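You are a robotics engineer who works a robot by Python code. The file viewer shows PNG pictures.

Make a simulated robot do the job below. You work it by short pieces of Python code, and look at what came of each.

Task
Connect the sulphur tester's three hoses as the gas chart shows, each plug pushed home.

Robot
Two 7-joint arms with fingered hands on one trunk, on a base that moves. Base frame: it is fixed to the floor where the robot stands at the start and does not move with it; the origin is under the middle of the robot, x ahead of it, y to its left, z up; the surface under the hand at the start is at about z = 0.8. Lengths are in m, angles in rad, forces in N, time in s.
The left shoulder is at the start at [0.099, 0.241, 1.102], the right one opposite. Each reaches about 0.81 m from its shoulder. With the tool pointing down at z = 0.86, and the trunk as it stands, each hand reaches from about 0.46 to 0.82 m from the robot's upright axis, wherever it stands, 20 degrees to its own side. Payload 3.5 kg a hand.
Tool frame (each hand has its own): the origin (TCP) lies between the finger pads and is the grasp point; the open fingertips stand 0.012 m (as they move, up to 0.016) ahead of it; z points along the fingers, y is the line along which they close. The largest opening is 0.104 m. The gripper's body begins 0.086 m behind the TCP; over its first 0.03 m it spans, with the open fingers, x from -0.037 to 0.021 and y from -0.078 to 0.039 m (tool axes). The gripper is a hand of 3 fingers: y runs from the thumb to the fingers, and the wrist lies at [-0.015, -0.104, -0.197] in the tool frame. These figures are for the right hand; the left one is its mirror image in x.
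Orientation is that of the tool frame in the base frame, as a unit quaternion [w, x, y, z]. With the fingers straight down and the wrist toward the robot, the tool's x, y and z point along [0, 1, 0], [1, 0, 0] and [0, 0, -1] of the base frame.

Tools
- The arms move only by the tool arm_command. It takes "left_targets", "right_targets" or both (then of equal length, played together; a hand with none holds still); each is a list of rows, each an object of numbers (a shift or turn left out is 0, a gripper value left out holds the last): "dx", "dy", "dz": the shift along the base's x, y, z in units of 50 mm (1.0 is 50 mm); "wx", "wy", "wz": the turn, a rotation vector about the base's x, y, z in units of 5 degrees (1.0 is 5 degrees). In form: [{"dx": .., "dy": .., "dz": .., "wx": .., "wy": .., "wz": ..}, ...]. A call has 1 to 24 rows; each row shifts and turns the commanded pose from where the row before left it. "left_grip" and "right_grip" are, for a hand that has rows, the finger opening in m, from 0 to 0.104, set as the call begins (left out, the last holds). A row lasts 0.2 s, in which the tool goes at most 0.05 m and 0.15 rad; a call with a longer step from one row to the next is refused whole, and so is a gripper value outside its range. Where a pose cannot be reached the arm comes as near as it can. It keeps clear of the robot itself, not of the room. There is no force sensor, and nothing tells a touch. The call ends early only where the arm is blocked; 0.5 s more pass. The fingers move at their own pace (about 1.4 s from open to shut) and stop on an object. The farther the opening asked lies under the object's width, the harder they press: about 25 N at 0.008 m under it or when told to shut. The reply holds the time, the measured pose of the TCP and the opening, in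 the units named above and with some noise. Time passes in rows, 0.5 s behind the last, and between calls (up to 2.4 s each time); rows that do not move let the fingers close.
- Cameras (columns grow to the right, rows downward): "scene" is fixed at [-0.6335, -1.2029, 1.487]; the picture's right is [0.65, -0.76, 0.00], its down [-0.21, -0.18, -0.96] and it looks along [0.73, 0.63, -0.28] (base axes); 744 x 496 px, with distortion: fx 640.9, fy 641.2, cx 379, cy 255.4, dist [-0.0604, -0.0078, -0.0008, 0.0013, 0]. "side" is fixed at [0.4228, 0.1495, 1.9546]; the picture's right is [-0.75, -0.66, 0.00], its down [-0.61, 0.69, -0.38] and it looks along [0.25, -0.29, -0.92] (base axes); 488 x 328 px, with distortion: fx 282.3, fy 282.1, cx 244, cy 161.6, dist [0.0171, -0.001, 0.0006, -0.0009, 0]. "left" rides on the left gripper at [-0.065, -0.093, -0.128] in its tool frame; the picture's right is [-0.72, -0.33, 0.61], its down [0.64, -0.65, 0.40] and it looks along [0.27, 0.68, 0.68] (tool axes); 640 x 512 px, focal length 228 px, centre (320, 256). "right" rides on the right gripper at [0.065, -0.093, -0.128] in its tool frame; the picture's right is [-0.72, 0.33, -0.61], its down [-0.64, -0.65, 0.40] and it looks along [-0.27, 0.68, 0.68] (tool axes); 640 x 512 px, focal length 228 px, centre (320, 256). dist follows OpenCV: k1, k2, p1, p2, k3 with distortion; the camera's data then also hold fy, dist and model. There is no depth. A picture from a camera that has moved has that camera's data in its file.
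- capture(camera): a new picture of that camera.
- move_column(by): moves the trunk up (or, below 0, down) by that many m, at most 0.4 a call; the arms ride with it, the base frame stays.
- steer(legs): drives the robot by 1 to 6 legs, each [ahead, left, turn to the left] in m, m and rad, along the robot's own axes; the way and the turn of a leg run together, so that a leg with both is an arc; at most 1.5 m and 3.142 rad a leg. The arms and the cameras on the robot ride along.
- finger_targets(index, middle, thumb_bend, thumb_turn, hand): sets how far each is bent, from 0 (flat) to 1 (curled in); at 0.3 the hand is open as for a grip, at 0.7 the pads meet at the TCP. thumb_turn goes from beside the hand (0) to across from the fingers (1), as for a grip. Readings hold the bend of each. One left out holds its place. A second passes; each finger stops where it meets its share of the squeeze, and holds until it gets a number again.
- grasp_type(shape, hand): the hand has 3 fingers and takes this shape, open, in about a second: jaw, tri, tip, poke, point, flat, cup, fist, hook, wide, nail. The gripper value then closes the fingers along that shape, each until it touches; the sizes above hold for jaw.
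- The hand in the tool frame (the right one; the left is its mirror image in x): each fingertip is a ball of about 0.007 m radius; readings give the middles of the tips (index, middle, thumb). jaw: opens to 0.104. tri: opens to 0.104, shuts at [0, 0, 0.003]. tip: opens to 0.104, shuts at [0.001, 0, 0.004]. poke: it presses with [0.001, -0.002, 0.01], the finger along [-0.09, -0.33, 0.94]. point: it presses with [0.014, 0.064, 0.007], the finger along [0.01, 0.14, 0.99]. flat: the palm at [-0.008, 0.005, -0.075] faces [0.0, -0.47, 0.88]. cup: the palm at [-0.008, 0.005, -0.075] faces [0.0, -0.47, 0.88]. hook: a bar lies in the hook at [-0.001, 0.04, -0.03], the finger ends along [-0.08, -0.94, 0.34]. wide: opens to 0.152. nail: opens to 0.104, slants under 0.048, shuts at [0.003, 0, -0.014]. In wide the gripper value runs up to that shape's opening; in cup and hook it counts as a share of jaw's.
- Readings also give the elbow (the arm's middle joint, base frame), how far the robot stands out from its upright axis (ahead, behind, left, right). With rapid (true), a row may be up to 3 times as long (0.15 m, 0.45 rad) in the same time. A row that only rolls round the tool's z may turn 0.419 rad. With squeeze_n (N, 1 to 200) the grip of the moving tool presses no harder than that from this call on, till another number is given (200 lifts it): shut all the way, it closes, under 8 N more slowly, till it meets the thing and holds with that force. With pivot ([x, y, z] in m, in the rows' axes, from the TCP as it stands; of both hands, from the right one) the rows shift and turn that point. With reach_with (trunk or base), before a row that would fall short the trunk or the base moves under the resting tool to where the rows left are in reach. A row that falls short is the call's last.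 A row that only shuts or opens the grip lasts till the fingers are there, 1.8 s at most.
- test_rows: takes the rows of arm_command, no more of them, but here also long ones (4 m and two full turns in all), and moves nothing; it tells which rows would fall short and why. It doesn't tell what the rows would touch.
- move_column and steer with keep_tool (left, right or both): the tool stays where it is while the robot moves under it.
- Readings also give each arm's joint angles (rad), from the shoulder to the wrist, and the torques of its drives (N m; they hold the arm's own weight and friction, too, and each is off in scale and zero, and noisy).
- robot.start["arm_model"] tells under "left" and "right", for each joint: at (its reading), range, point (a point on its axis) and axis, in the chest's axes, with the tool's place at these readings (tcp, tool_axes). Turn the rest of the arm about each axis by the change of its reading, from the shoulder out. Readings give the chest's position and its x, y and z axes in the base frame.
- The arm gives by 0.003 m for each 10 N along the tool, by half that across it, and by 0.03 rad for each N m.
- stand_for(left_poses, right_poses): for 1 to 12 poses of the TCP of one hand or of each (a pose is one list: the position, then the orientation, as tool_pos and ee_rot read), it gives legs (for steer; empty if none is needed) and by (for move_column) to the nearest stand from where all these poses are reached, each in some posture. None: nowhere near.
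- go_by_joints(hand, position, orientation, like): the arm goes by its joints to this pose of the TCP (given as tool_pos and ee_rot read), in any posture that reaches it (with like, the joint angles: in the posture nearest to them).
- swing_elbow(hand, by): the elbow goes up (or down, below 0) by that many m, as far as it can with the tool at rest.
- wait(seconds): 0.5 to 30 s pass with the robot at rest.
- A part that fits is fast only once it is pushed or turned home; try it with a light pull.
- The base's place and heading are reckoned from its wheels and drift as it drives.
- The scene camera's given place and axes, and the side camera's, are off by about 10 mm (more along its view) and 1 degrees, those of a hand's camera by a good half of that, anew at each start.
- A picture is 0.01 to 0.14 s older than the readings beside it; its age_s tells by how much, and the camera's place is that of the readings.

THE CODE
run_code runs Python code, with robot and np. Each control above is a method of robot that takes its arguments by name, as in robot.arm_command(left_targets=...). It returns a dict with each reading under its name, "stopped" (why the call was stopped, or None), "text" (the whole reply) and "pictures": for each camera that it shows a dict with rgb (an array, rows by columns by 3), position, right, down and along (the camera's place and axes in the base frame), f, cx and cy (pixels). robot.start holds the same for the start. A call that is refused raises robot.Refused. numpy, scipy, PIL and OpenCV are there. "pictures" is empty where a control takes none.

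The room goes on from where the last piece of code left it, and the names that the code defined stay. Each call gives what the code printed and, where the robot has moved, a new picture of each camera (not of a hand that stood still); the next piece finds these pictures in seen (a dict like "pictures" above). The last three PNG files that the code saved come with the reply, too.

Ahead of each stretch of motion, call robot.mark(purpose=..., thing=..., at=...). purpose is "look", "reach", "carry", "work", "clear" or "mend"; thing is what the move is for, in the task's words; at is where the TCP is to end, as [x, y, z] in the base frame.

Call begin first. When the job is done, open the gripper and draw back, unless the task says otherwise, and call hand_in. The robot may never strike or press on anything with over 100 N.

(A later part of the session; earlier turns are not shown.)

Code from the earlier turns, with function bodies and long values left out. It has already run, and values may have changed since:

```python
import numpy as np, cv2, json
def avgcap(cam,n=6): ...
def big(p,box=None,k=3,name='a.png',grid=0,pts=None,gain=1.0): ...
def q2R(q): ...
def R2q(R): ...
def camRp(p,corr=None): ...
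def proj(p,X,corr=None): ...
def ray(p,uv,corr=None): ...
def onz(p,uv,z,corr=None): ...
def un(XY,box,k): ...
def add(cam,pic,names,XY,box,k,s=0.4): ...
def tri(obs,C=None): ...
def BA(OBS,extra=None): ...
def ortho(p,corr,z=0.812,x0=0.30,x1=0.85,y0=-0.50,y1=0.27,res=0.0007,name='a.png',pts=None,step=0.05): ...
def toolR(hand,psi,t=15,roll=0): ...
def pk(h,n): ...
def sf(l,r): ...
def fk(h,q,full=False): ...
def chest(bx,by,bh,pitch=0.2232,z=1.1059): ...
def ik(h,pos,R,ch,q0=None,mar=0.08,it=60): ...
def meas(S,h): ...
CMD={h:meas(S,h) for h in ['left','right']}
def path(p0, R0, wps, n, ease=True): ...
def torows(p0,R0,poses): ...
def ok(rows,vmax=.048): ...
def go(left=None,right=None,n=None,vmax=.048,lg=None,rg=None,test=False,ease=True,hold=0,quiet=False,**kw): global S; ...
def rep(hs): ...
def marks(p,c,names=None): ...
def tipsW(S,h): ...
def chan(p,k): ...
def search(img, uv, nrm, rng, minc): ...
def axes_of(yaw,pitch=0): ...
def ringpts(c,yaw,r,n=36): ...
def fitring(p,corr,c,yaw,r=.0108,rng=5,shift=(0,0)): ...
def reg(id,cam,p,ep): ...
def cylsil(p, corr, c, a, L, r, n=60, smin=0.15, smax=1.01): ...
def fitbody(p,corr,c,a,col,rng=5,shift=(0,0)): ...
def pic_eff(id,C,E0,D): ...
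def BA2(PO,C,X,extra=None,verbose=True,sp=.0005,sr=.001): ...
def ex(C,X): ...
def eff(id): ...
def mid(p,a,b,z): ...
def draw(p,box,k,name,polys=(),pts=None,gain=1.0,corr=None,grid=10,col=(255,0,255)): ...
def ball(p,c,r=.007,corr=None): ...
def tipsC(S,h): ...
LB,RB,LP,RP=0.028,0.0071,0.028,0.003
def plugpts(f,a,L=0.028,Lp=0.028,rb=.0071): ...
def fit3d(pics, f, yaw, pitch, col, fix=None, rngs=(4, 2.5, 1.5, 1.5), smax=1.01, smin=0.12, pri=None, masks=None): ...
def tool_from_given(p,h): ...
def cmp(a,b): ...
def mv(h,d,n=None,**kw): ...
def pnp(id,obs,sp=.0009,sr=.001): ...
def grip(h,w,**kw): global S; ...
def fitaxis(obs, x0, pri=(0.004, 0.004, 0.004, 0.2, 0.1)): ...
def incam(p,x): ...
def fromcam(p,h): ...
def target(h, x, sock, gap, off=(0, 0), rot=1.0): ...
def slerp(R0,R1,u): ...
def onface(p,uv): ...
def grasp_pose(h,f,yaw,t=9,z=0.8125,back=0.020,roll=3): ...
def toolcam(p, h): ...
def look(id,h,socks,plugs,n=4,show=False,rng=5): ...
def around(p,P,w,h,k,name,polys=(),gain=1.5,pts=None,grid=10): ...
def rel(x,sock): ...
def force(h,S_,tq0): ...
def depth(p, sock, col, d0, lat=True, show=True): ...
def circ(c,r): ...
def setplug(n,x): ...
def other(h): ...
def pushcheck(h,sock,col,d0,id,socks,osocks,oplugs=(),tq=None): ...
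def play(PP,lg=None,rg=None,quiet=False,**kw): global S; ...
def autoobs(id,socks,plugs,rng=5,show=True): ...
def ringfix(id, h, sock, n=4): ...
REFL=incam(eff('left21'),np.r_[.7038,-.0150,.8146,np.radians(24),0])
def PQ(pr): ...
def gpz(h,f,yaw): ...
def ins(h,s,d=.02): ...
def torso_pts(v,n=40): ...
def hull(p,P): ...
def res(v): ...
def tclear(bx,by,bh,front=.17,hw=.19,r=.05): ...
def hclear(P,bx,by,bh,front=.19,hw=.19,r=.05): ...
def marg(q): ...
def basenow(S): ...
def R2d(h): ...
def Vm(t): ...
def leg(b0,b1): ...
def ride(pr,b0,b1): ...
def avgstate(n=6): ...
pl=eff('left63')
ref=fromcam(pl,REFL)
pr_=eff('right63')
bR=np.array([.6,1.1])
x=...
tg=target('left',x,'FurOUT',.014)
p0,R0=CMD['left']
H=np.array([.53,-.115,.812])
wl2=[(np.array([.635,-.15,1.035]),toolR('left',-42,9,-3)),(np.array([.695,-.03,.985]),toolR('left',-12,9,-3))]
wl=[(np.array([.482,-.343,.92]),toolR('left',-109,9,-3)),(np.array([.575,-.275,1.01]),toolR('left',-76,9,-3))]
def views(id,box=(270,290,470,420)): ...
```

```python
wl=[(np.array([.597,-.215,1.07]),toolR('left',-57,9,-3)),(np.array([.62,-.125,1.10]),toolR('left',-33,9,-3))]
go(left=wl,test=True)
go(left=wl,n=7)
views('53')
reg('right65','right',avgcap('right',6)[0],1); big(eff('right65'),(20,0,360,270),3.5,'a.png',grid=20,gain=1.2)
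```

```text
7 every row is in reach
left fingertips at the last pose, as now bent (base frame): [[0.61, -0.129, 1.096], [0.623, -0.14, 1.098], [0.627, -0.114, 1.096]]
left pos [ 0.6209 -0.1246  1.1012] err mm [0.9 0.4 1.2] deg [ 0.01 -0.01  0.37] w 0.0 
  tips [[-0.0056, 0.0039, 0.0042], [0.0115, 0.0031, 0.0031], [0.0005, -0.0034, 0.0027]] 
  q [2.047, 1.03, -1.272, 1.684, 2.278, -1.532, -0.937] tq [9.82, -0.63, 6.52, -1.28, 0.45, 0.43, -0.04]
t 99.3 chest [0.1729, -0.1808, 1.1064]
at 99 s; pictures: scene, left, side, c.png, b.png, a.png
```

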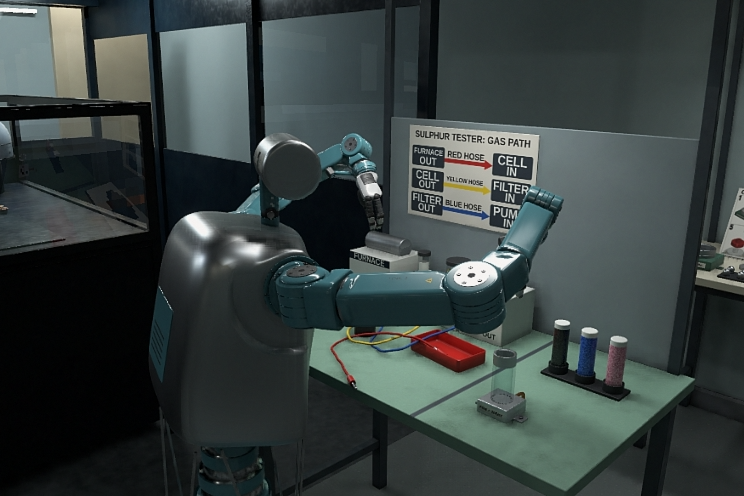

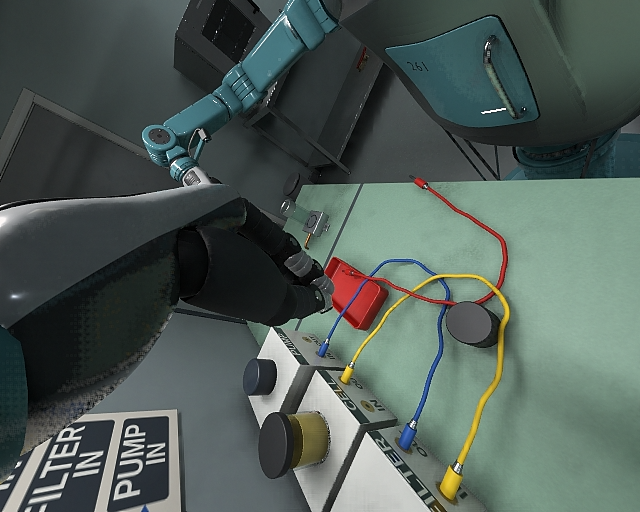

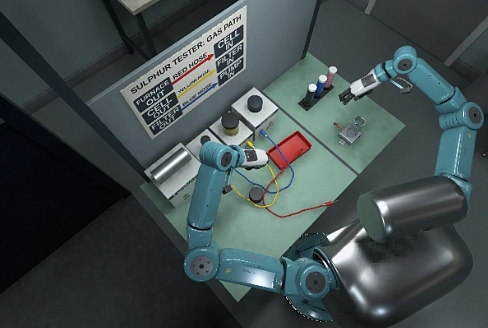

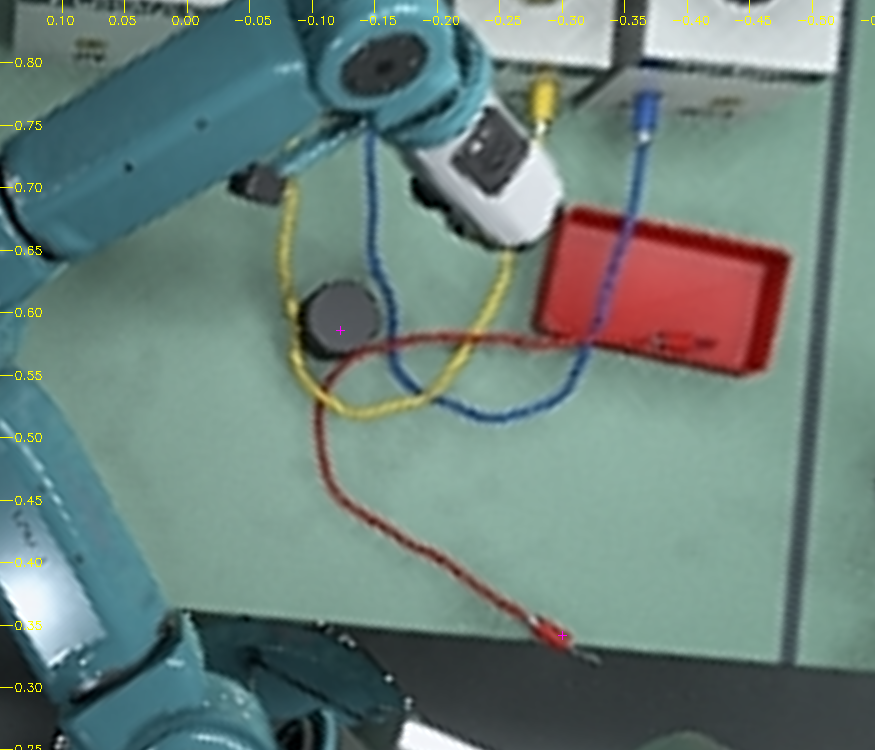

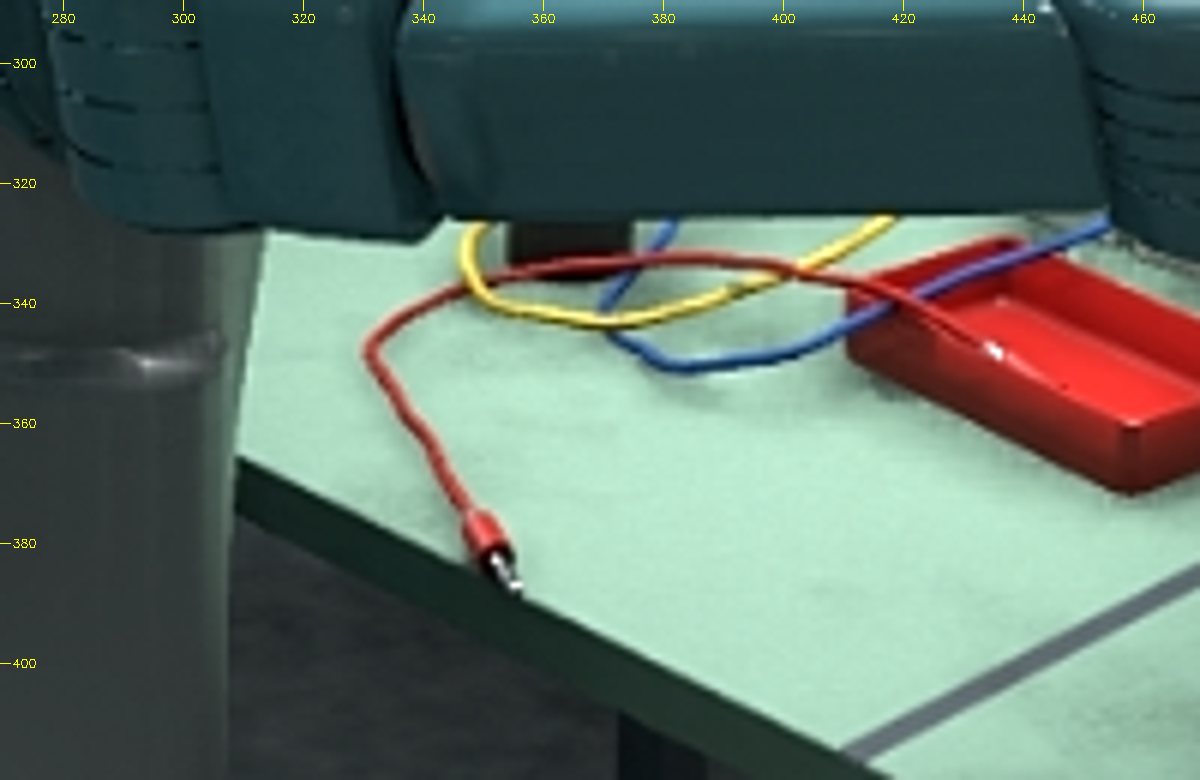

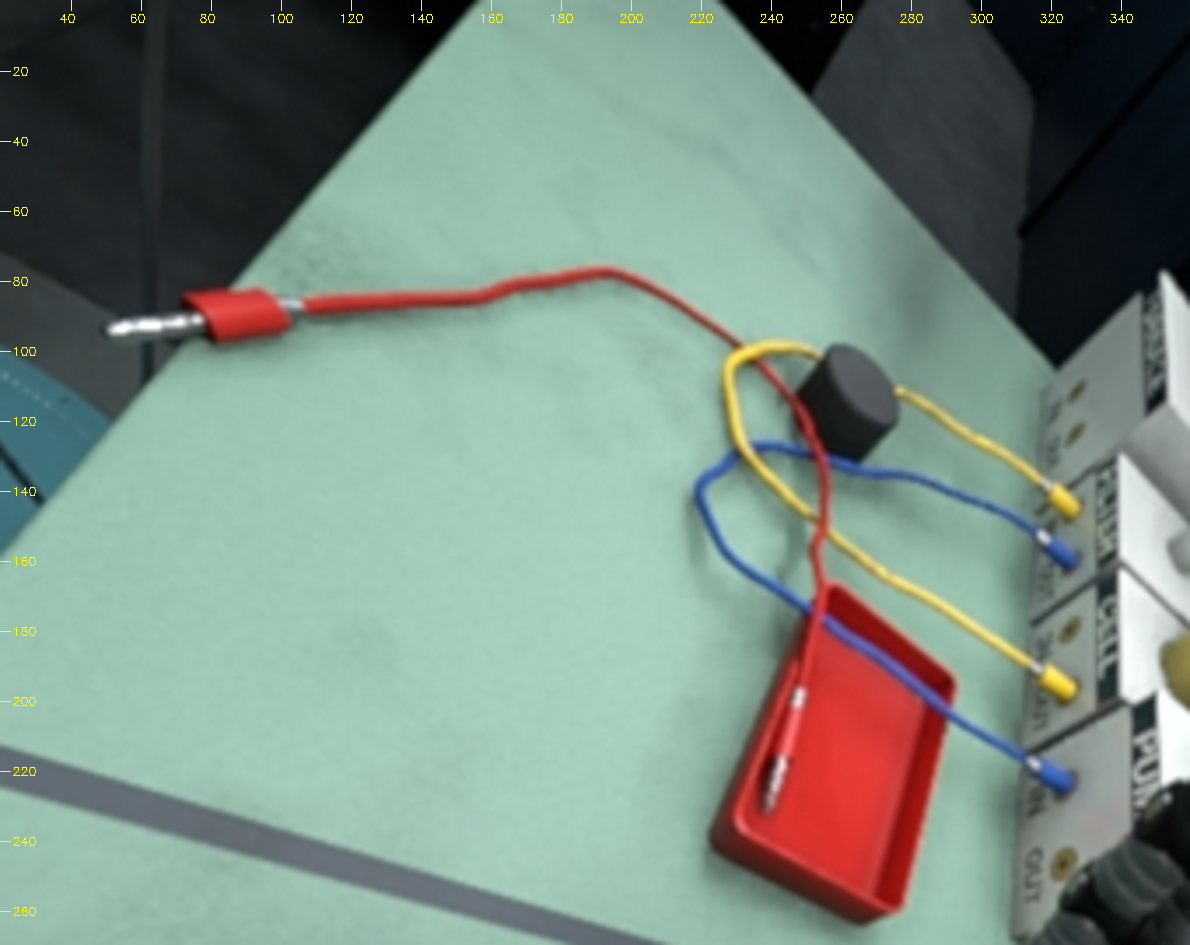

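```python
reg('left66','left',avgcap('left',8)[0],1); pl=eff('left66'); pr_=eff('right65'); ps=eff('side53')
big(pl,(315,245,415,340),10,'a.png',grid=10,gain=1.5)
big(pr_,(215,155,305,270),9,'b.png',grid=10,gain=1.2)
big(eff('right64'),(280,60,345,140),12,'c.png',grid=10,gain=1.3)
```

```text
at 99 s; pictures: a.png, b.png, c.png
```

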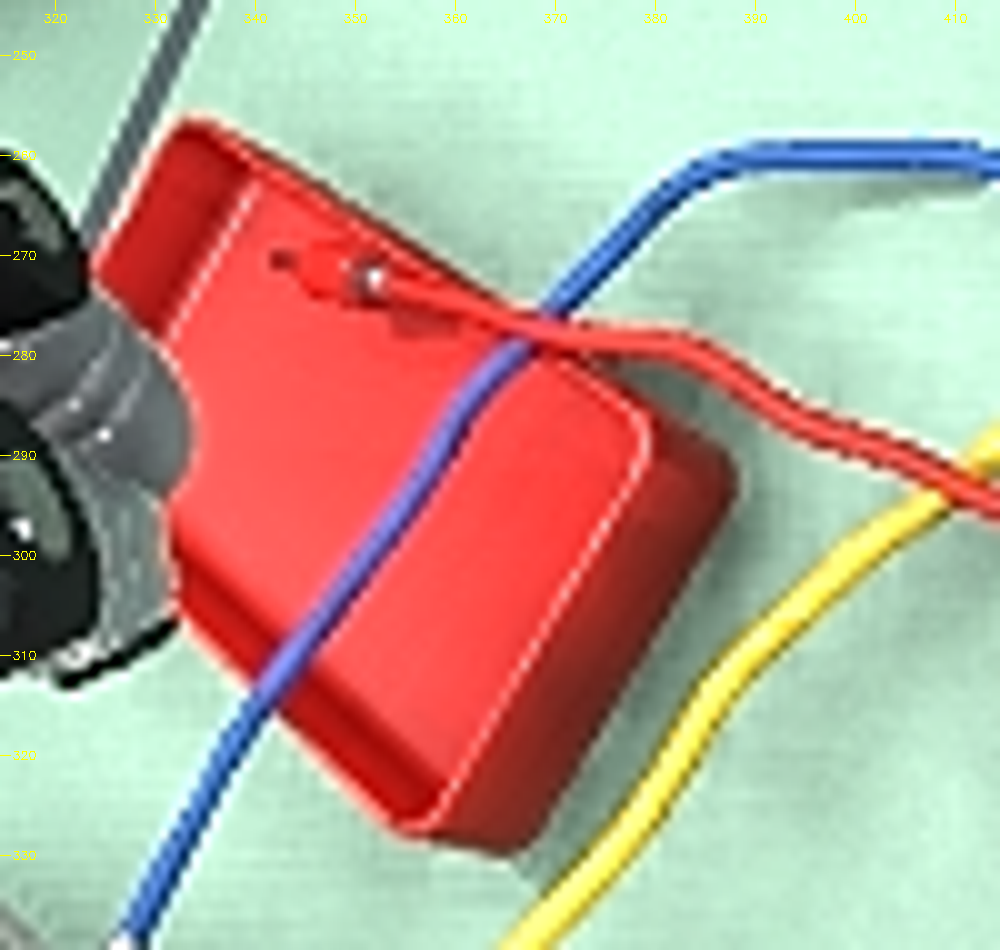

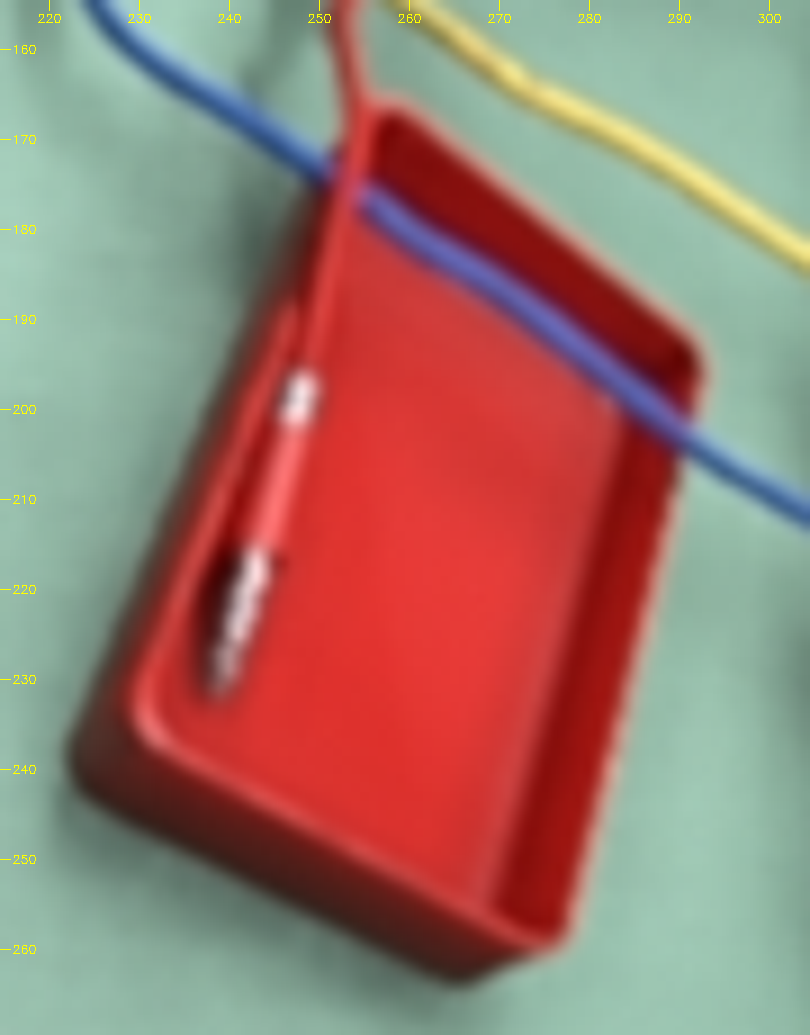

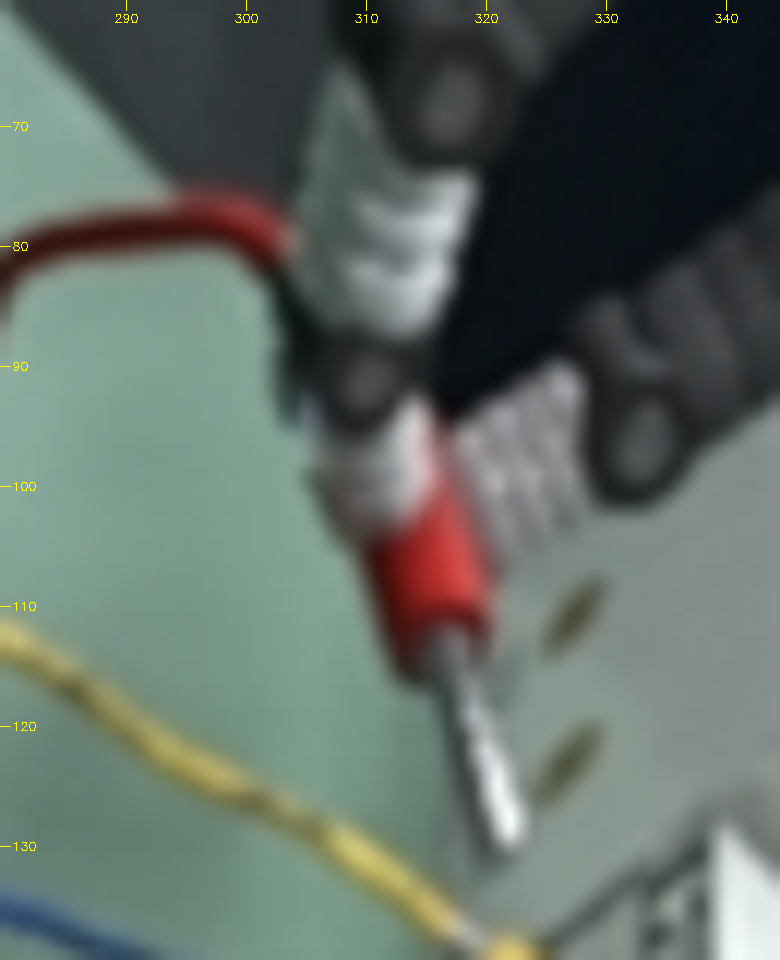

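```python
def tri(obs):
    A=np.zeros((3,3)); b=np.zeros(3); rs=[ray(p,uv) for p,uv in obs]
    for c,d in rs: M=np.eye(3)-np.outer(d,d); A+=M; b+=M@c
    P=np.linalg.solve(A,b); return P,[round(float(np.linalg.norm(proj(p,P)-uv)),1) for p,uv in obs]
xt=fitaxis([(pl,LP,(342.4,270.3),.5),(pl,-.038,(352.6,272.6),.7),(pr_,LP,bR+(238.6,231.0),.6),(pr_,0,bR+(242.5,216.3),.8),(pr_,-.038,bR+(248.3,196.3),.6)],np.array([.575,-.39,.825,-1.6,-.3]),pri=(.05,.05,.05,1,1))
for nm,a,b in [('nearL',(379.5,286.5),(253,166.5)),('nearR',(332.5,256.0),(229.5,236)),('farL',(356,328),(293.5,193))]:
    print(nm,tri([(pl,a),(pr_,bR+b)]))
print('cross blue',tri([(pl,(368.5,277)),(pr_,bR+(253,175.5))]))
print('kink',tri([(pl,(383,279.3)),(pr_,bR+(252.6,157))]))
print('cross yellow',tri([(pl,(411,293.5)),(pr_,bR+(254.5,151))]))
p64=eff('right64')
x64=fitaxis([(p64,LP,bR+(322,129.5),.6),(p64,0,bR+(316.5,113),.8)],np.r_[np.array([.575,-.275,1.01])+axes_of(np.radians(-72.3))[:,0]*.0246+[.003,0,-.001],np.radians(-72.3),0],pri=(.002,.002,.002,.03,.5))
x2,sd,n=fit3d([pr_,pl],np.array([.338,-.305,.8147]),np.radians(-122),0,'R',rngs=(4,2.5,1.5,1.5),pri=[.005,.005,.001,.2,.05]); print('R2',x2,np.degrees(x2[3:]),n)
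draw(pr_,(40,60,130,120),11,'a.png',plugpts(x2[:3],axes_of(*x2[3:])[:,0]),gain=1.2)
print('edge',[onz(pr_,bR+uv,.8077).round(4) for uv in [(72,100),(86,82),(121,40)]])
```

```text
front [ 0.5744 -0.3981  0.8243] tip [ 0.5747 -0.4239  0.8136] yaw,pitch [-89.4 -22.4] sd [0.6 0.7 0.9 1.2 1.7] res [-0.   0.1  0.  -0.2 -0.1 -0.3  0.3 -0.2 -0.1  0.4]
nearL (array([ 0.5826, -0.2842,  0.8334]), [1.0, 1.1])
nearR (array([ 0.549 , -0.4522,  0.8376]), [0.1, 0.1])
farL (array([ 0.6793, -0.2999,  0.8402]), [0.6, 0.5])
cross blue (array([ 0.5755, -0.3135,  0.842 ]), [1.1, 1.3])
kink (array([ 0.5706, -0.2741,  0.8456]), [0.5, 0.5])
cross yellow (array([ 0.5823, -0.2267,  0.8203]), [2.9, 2.7])
front [ 0.5846 -0.2983  1.0084] tip [ 0.5933 -0.325   1.0089] yaw,pitch [-71.9   0.9] sd [1.1 1.7 1.2 1.6 2.9] res [-0.2 -0.2  0.6  0.4]
R2 [ 0.3376 -0.301   0.8159 -2.1691 -0.0089] [-124.2802   -0.5078] [43, 41]
edge [array([ 0.3348, -0.3168,  0.8077]), array([ 0.3377, -0.2767,  0.8077]), array([ 0.3484, -0.1591,  0.8077])]
at 99 s; pictures: a.png
```

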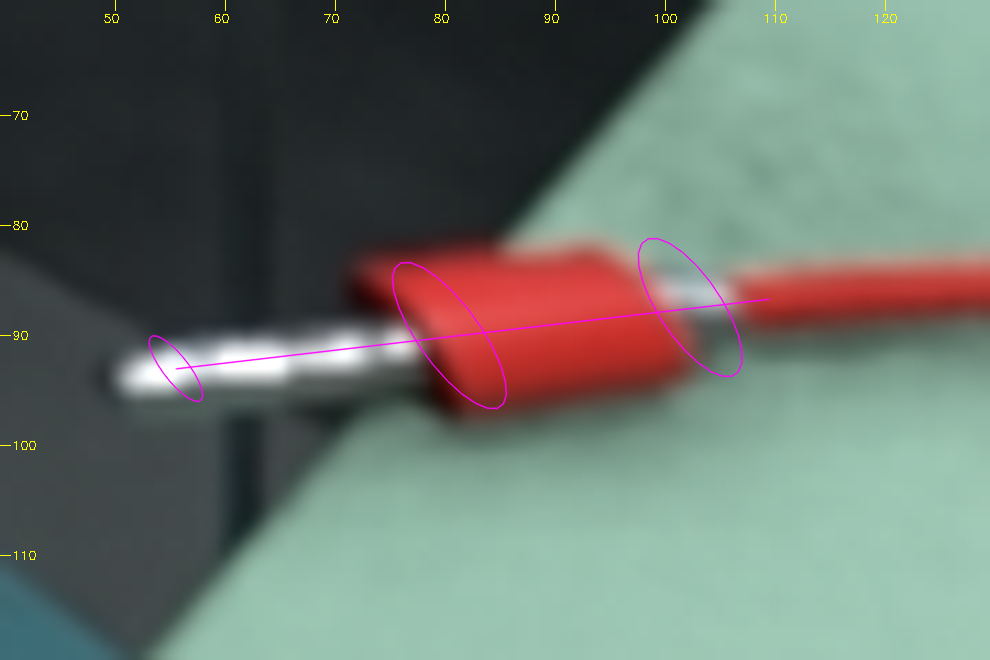

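```python
hg=(np.array([.573,-.256,.872]),toolR('left',-88,5,0))
robot.mark(purpose='mend',thing='red hose (plug dropped into the tray)',at=[.573,-.256,.835])
go(left=[(hg[0]+[.003,.012,.05],slerp(CMD['left'][1],hg[1],.9)),hg],lg=.026)
reg('left67','left',avgcap('left',6)[0],1); pl2=eff('left67'); print(cmp(toolcam(pl2,'left'),CMD['left']))
reg('right67','right',avgcap('right',6)[0],1); pr2=eff('right67')
cur=np.array([[.5755,-.3135,.842],[.5706,-.2741,.8456],[.573,-.256,.843],[.577,-.22,.836]])
draw(pl2,(280,220,480,400),5,'a.png',[cur],pts=cur,gain=1.6,grid=20)
draw(pr2,(210,100,300,200),10,'b.png',[cur],pts=cur,gain=1.2)
```

```text
left pos [ 0.5725 -0.2544  0.8716] err mm [-0.5  1.6 -0.4] deg [0.06 0.02 0.35] w 0.0247 
  tips [[-0.0066, 0.0198, 0.0039], [0.0124, 0.0192, 0.0031], [0.0001, -0.0216, 0.0033]] 
  q [1.651, 0.443, -1.461, 1.389, 2.084, -1.635, -1.758] tq [14.48, 0.51, 6.89, 0.25, 0.59, -0.15, 0.09]
t 101.7 chest [0.172, -0.1806, 1.1076]
(array([-2.7,  0.8,  1. ]), array([ 0.19, -0.11,  0.26]))
at 102 s; pictures: scene, left, side, a.png, b.png
```

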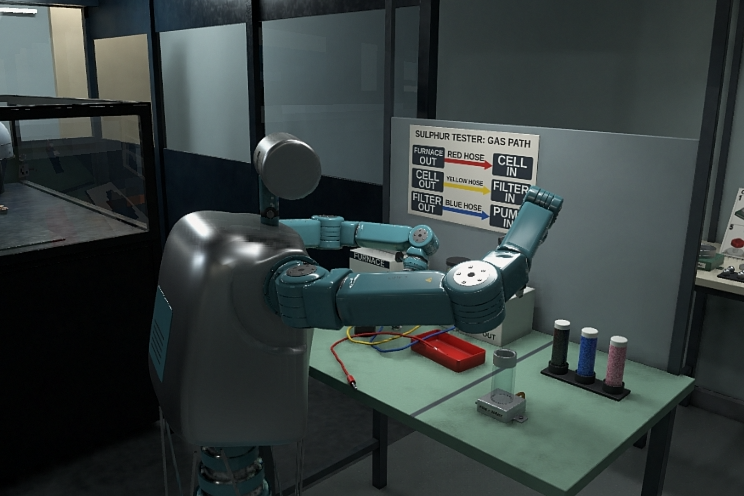

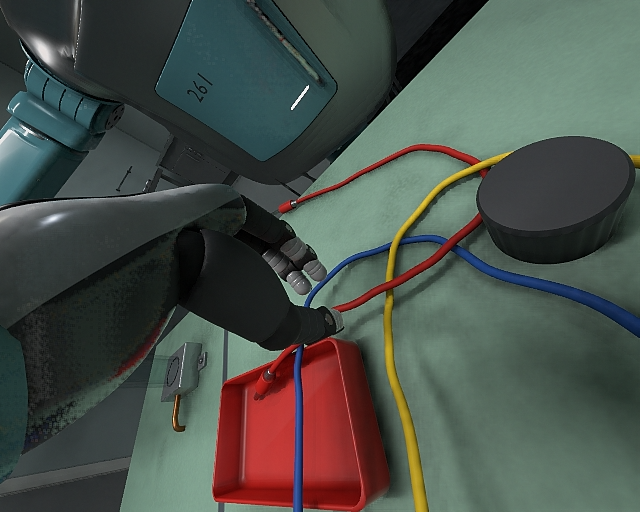

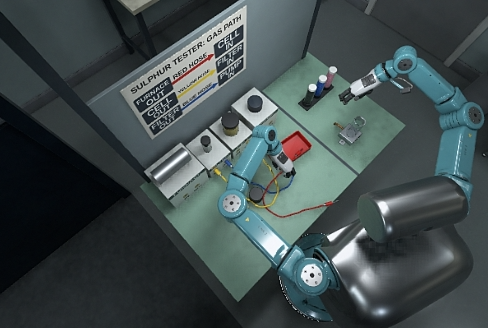

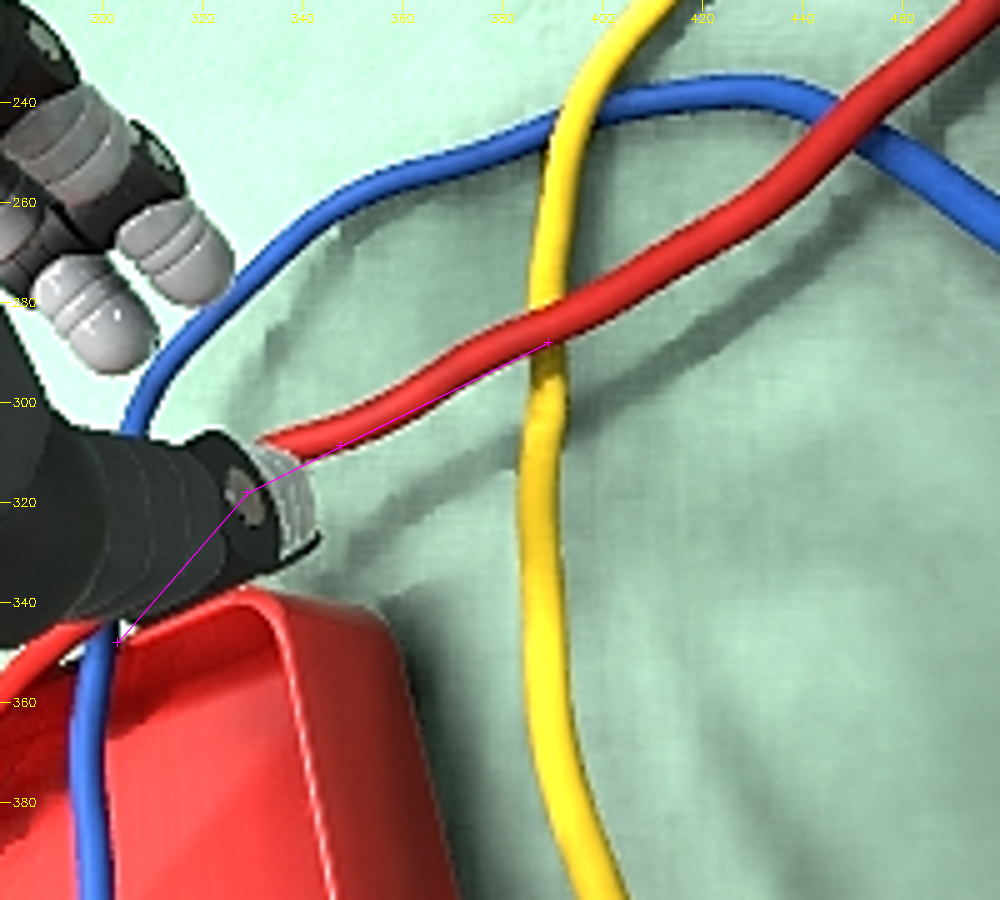

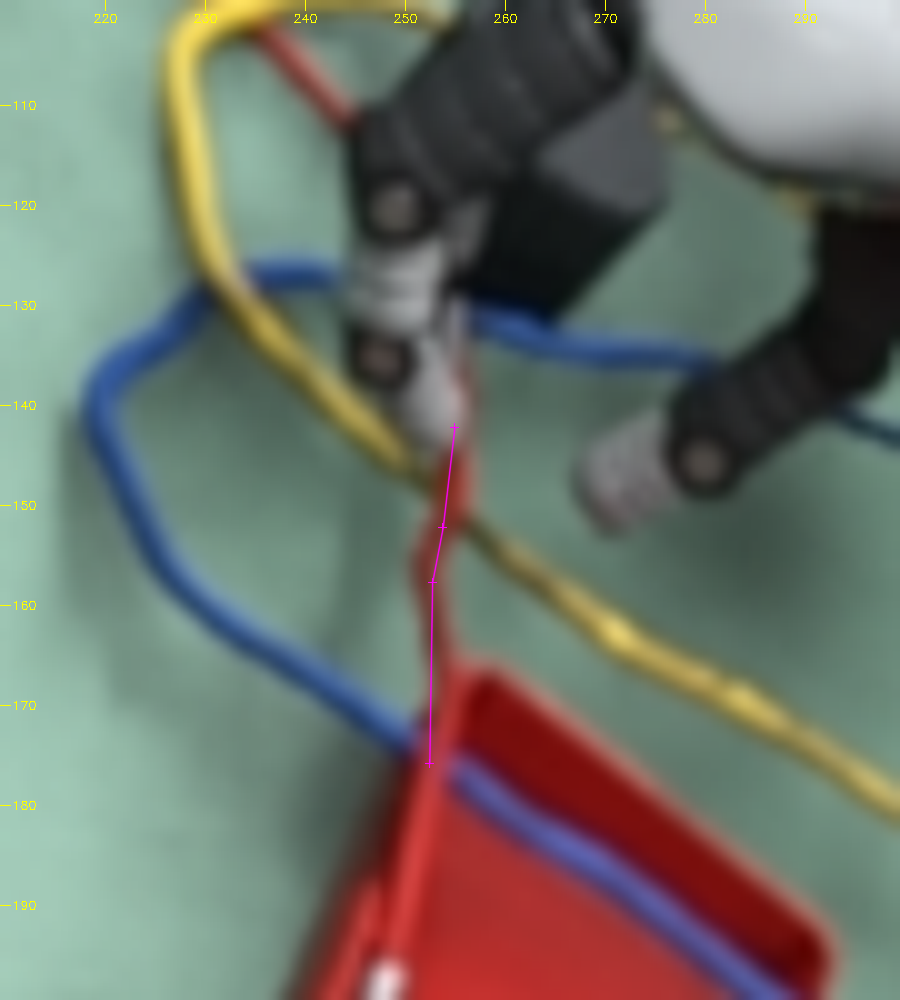

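```python
go(left=[(np.array([.5745,-.256,.8365]),toolR('left',-92,5,0))],n=3)
grip('left',0.0,squeeze_n=7)
reg('left68','left',avgcap('left',4)[0],1); big(eff('left68'),(250,230,400,380),6,'a.png',grid=20,gain=1.6)
reg('right68','right',avgcap('right',6)[0],1); big(eff('right68'),(210,110,300,240),8,'b.png',grid=10,gain=1.2)
```

```text
left pos [ 0.5717 -0.2554  0.8359] err mm [-2.8  0.6 -0.6] deg [ 0.06 -0.01 -0.03] w 0.0247 
  tips [[-0.0066, 0.0198, 0.0039], [0.0124, 0.0192, 0.0031], [0.0001, -0.0216, 0.0033]] 
  q [1.607, 0.407, -1.506, 1.326, 2.051, -1.63, -1.876] tq [14.18, 0.74, 6.0, -0.23, 0.59, -0.1, -0.02]
t 102.8 chest [0.1719, -0.1806, 1.1077]
left pos [ 0.5714 -0.2554  0.8359] err mm [-3.1  0.6 -0.6] deg [-0.02  0.07 -0.03] w 0.0002 
  tips [[-0.0069, 0.0054, 0.0048], [0.011, 0.0046, 0.0059], [0.0007, -0.0096, 0.0055]] 
  q [1.607, 0.407, -1.506, 1.326, 2.051, -1.63, -1.876] tq [13.96, 0.52, 6.46, -0.25, 0.49, -0.2, -0.04]
t 104.2 chest [0.1719, -0.1806, 1.1076]
at 105 s; pictures: scene, left, side, a.png, b.png
```

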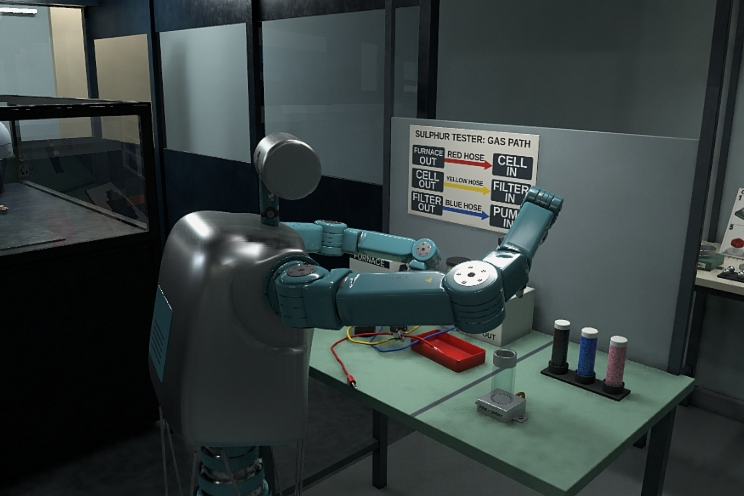

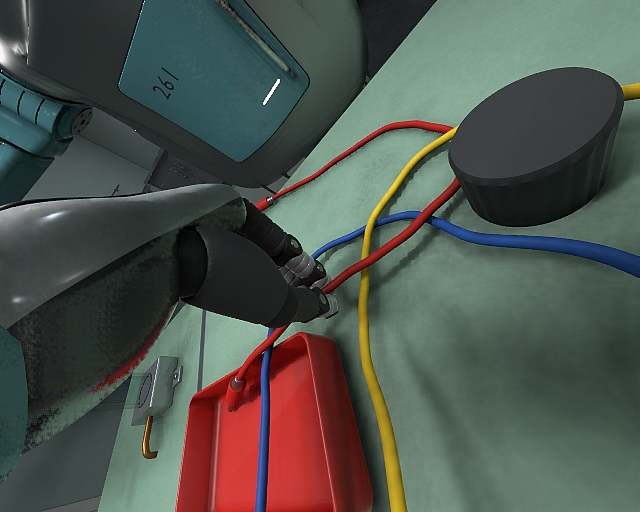

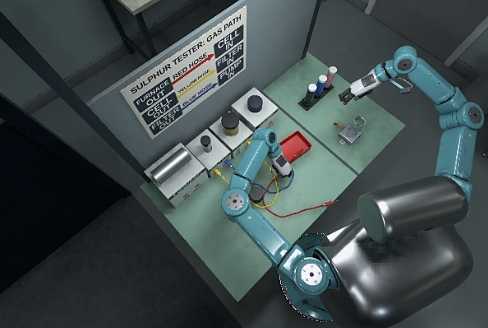

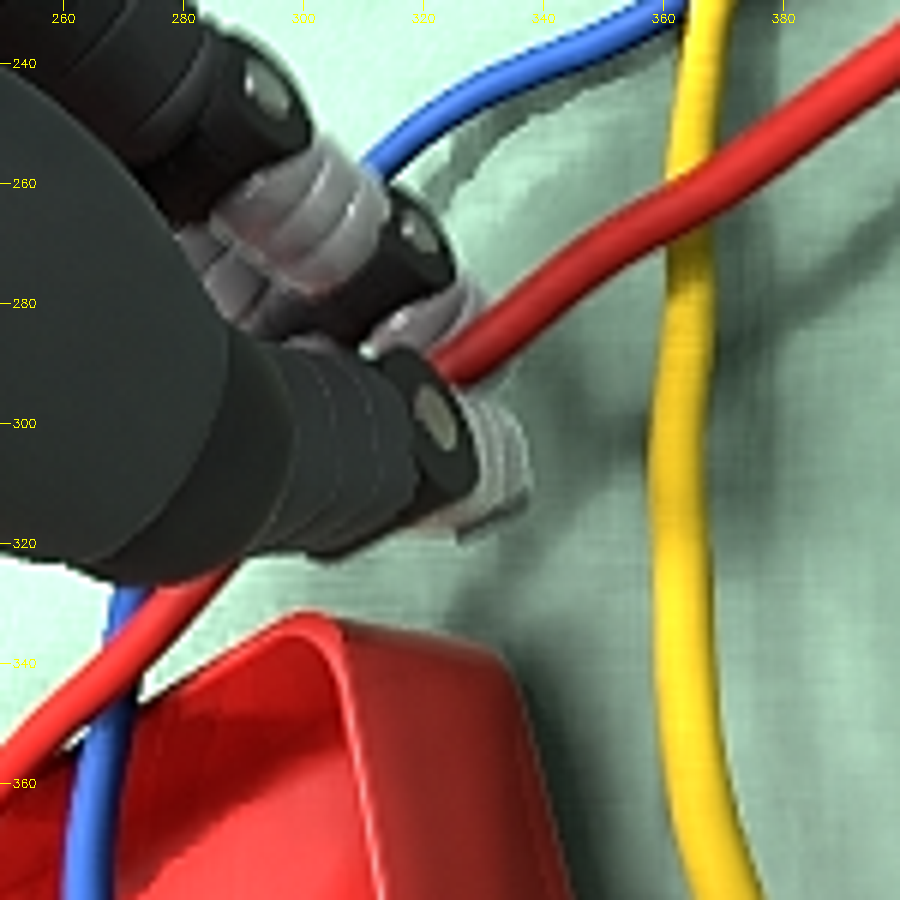

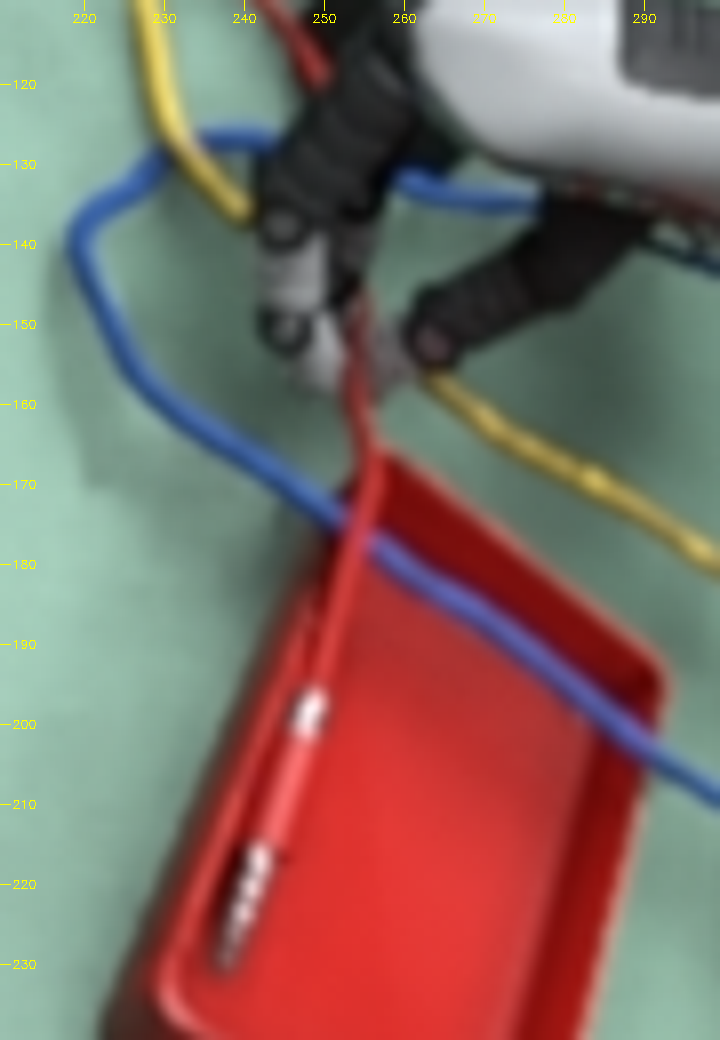

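```python
robot.mark(purpose='mend',thing='red hose, swing its end over the black cap',at=[.61,.01,.82])
wl=[(np.array([.575,-.251,.875]),toolR('left',-90,17,0)),(np.array([.574,-.228,.925]),toolR('left',-84,30,0))]
go(left=wl,n=6)
views('54')
reg('right69','right',avgcap('right',6)[0],1); big(eff('right69'),(20,0,360,270),3.5,'a.png',grid=20,gain=1.2)
```

```text
left pos [ 0.5731 -0.2274  0.9256] err mm [-0.9  0.6  0.6] deg [ 0.2  -0.04  0.39] w 0.0002 
  tips [[-0.0069, 0.0038, 0.0044], [0.0104, 0.004, 0.0045], [-0.0012, -0.0083, 0.0042]] 
  q [1.583, 0.817, -1.278, 1.759, 2.18, -1.375, -1.902] tq [11.6, 1.04, 7.24, -0.47, 0.71, 0.3, 0.0]
t 106.4 chest [0.1729, -0.1809, 1.1057]
at 107 s; pictures: scene, left, side, c.png, b.png, a.png
```

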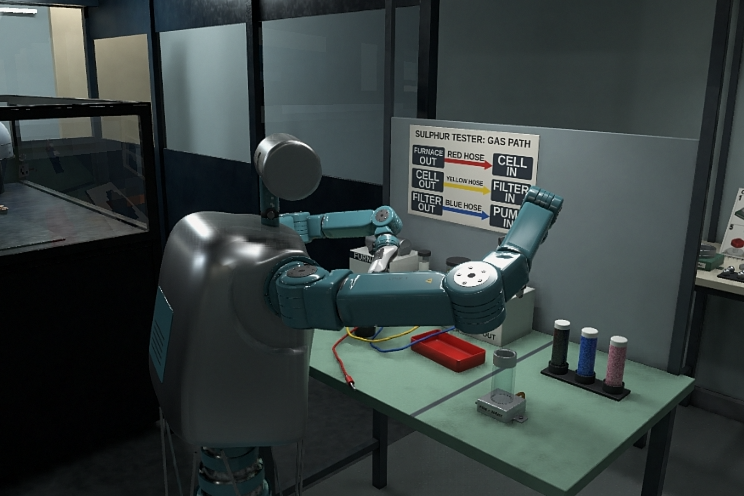

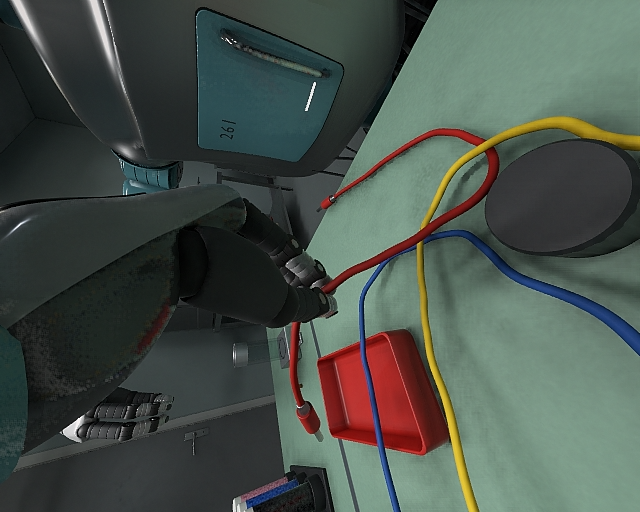

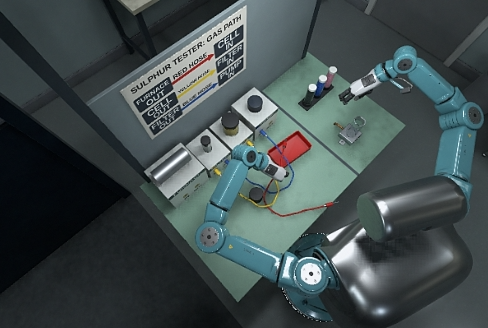

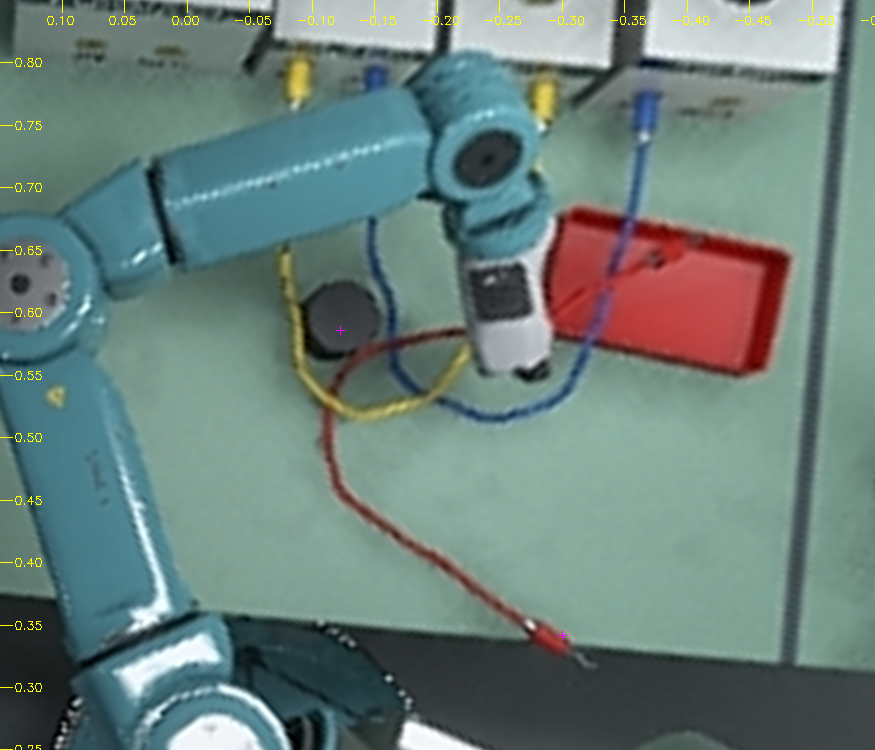

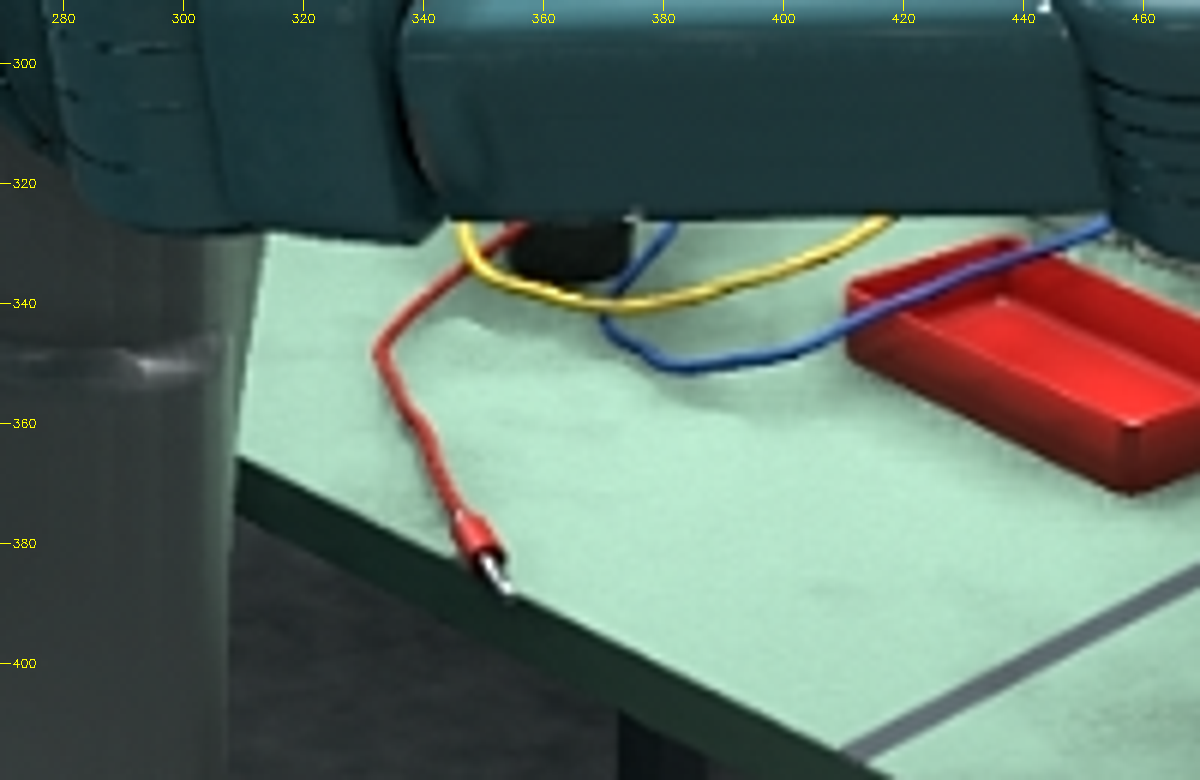

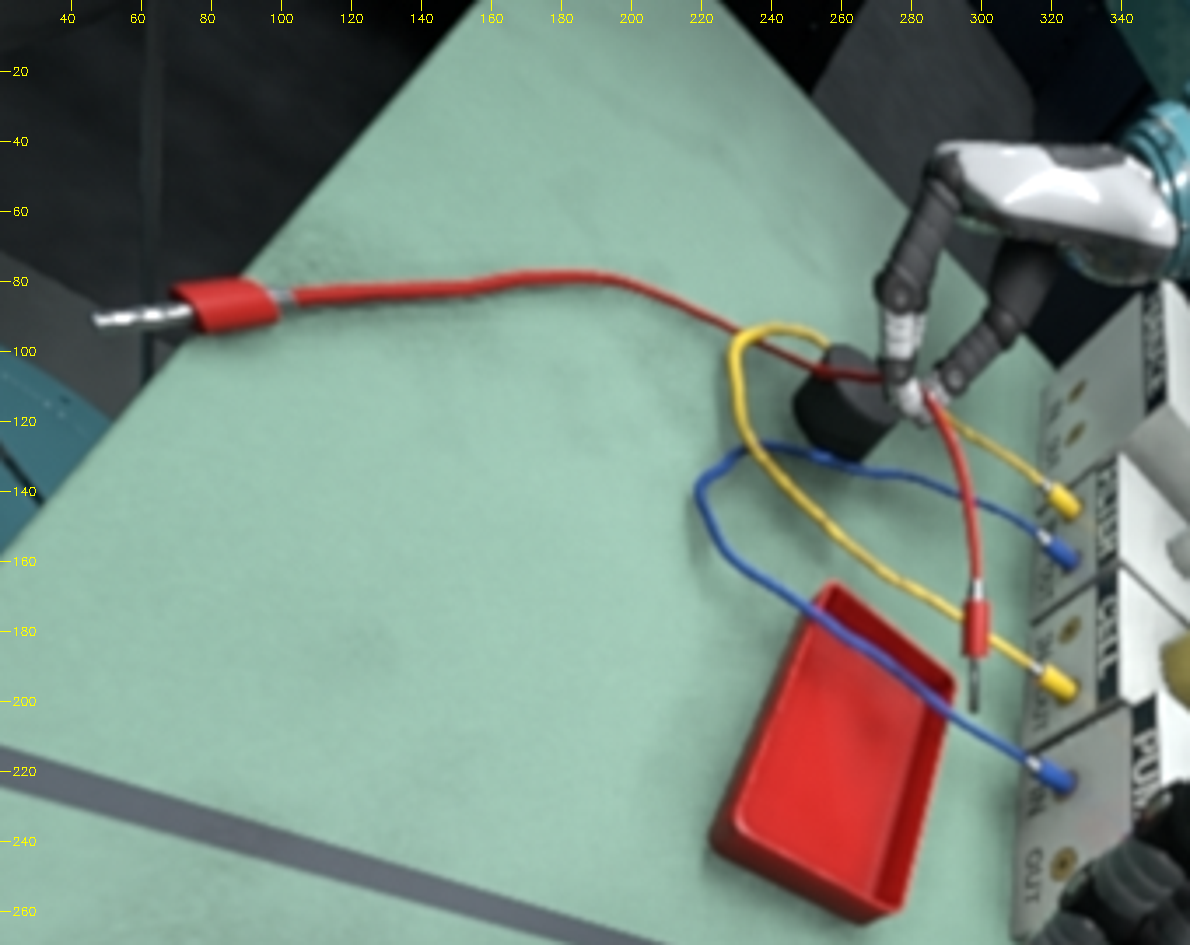

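```python
wl=[(np.array([.596,-.18,.965]),toolR('left',-58,33,0)),(np.array([.615,-.09,.982]),toolR('left',-15,33,0))]
go(left=wl,test=True)
go(left=wl,n=11)
views('55')
reg('right70','right',avgcap('right',6)[0],1); big(eff('right70'),(20,0,360,270),3.5,'a.png',grid=20,gain=1.2)
```

```text
11 every row is in reach
left fingertips at the last pose, as now bent (base frame): [[0.609, -0.093, 0.975], [0.624, -0.097, 0.984], [0.617, -0.082, 0.978]]
left pos [ 0.6146 -0.0912  0.9837] err mm [-0.4 -1.2  1.7] deg [-0.44 -0.01 -0.12] w 0.0002 
  tips [[-0.0069, 0.0038, 0.0044], [0.0104, 0.004, 0.0045], [0.0003, -0.0085, 0.0036]] 
  q [1.613, 1.522, -1.162, 2.382, 1.665, -0.89, -0.735] tq [5.74, 2.48, 6.46, -1.6, 0.08, 0.68, 0.0]
t 109.3 chest [0.1729, -0.1809, 1.1057]
at 110 s; pictures: scene, left, side, c.png, b.png, a.png
```

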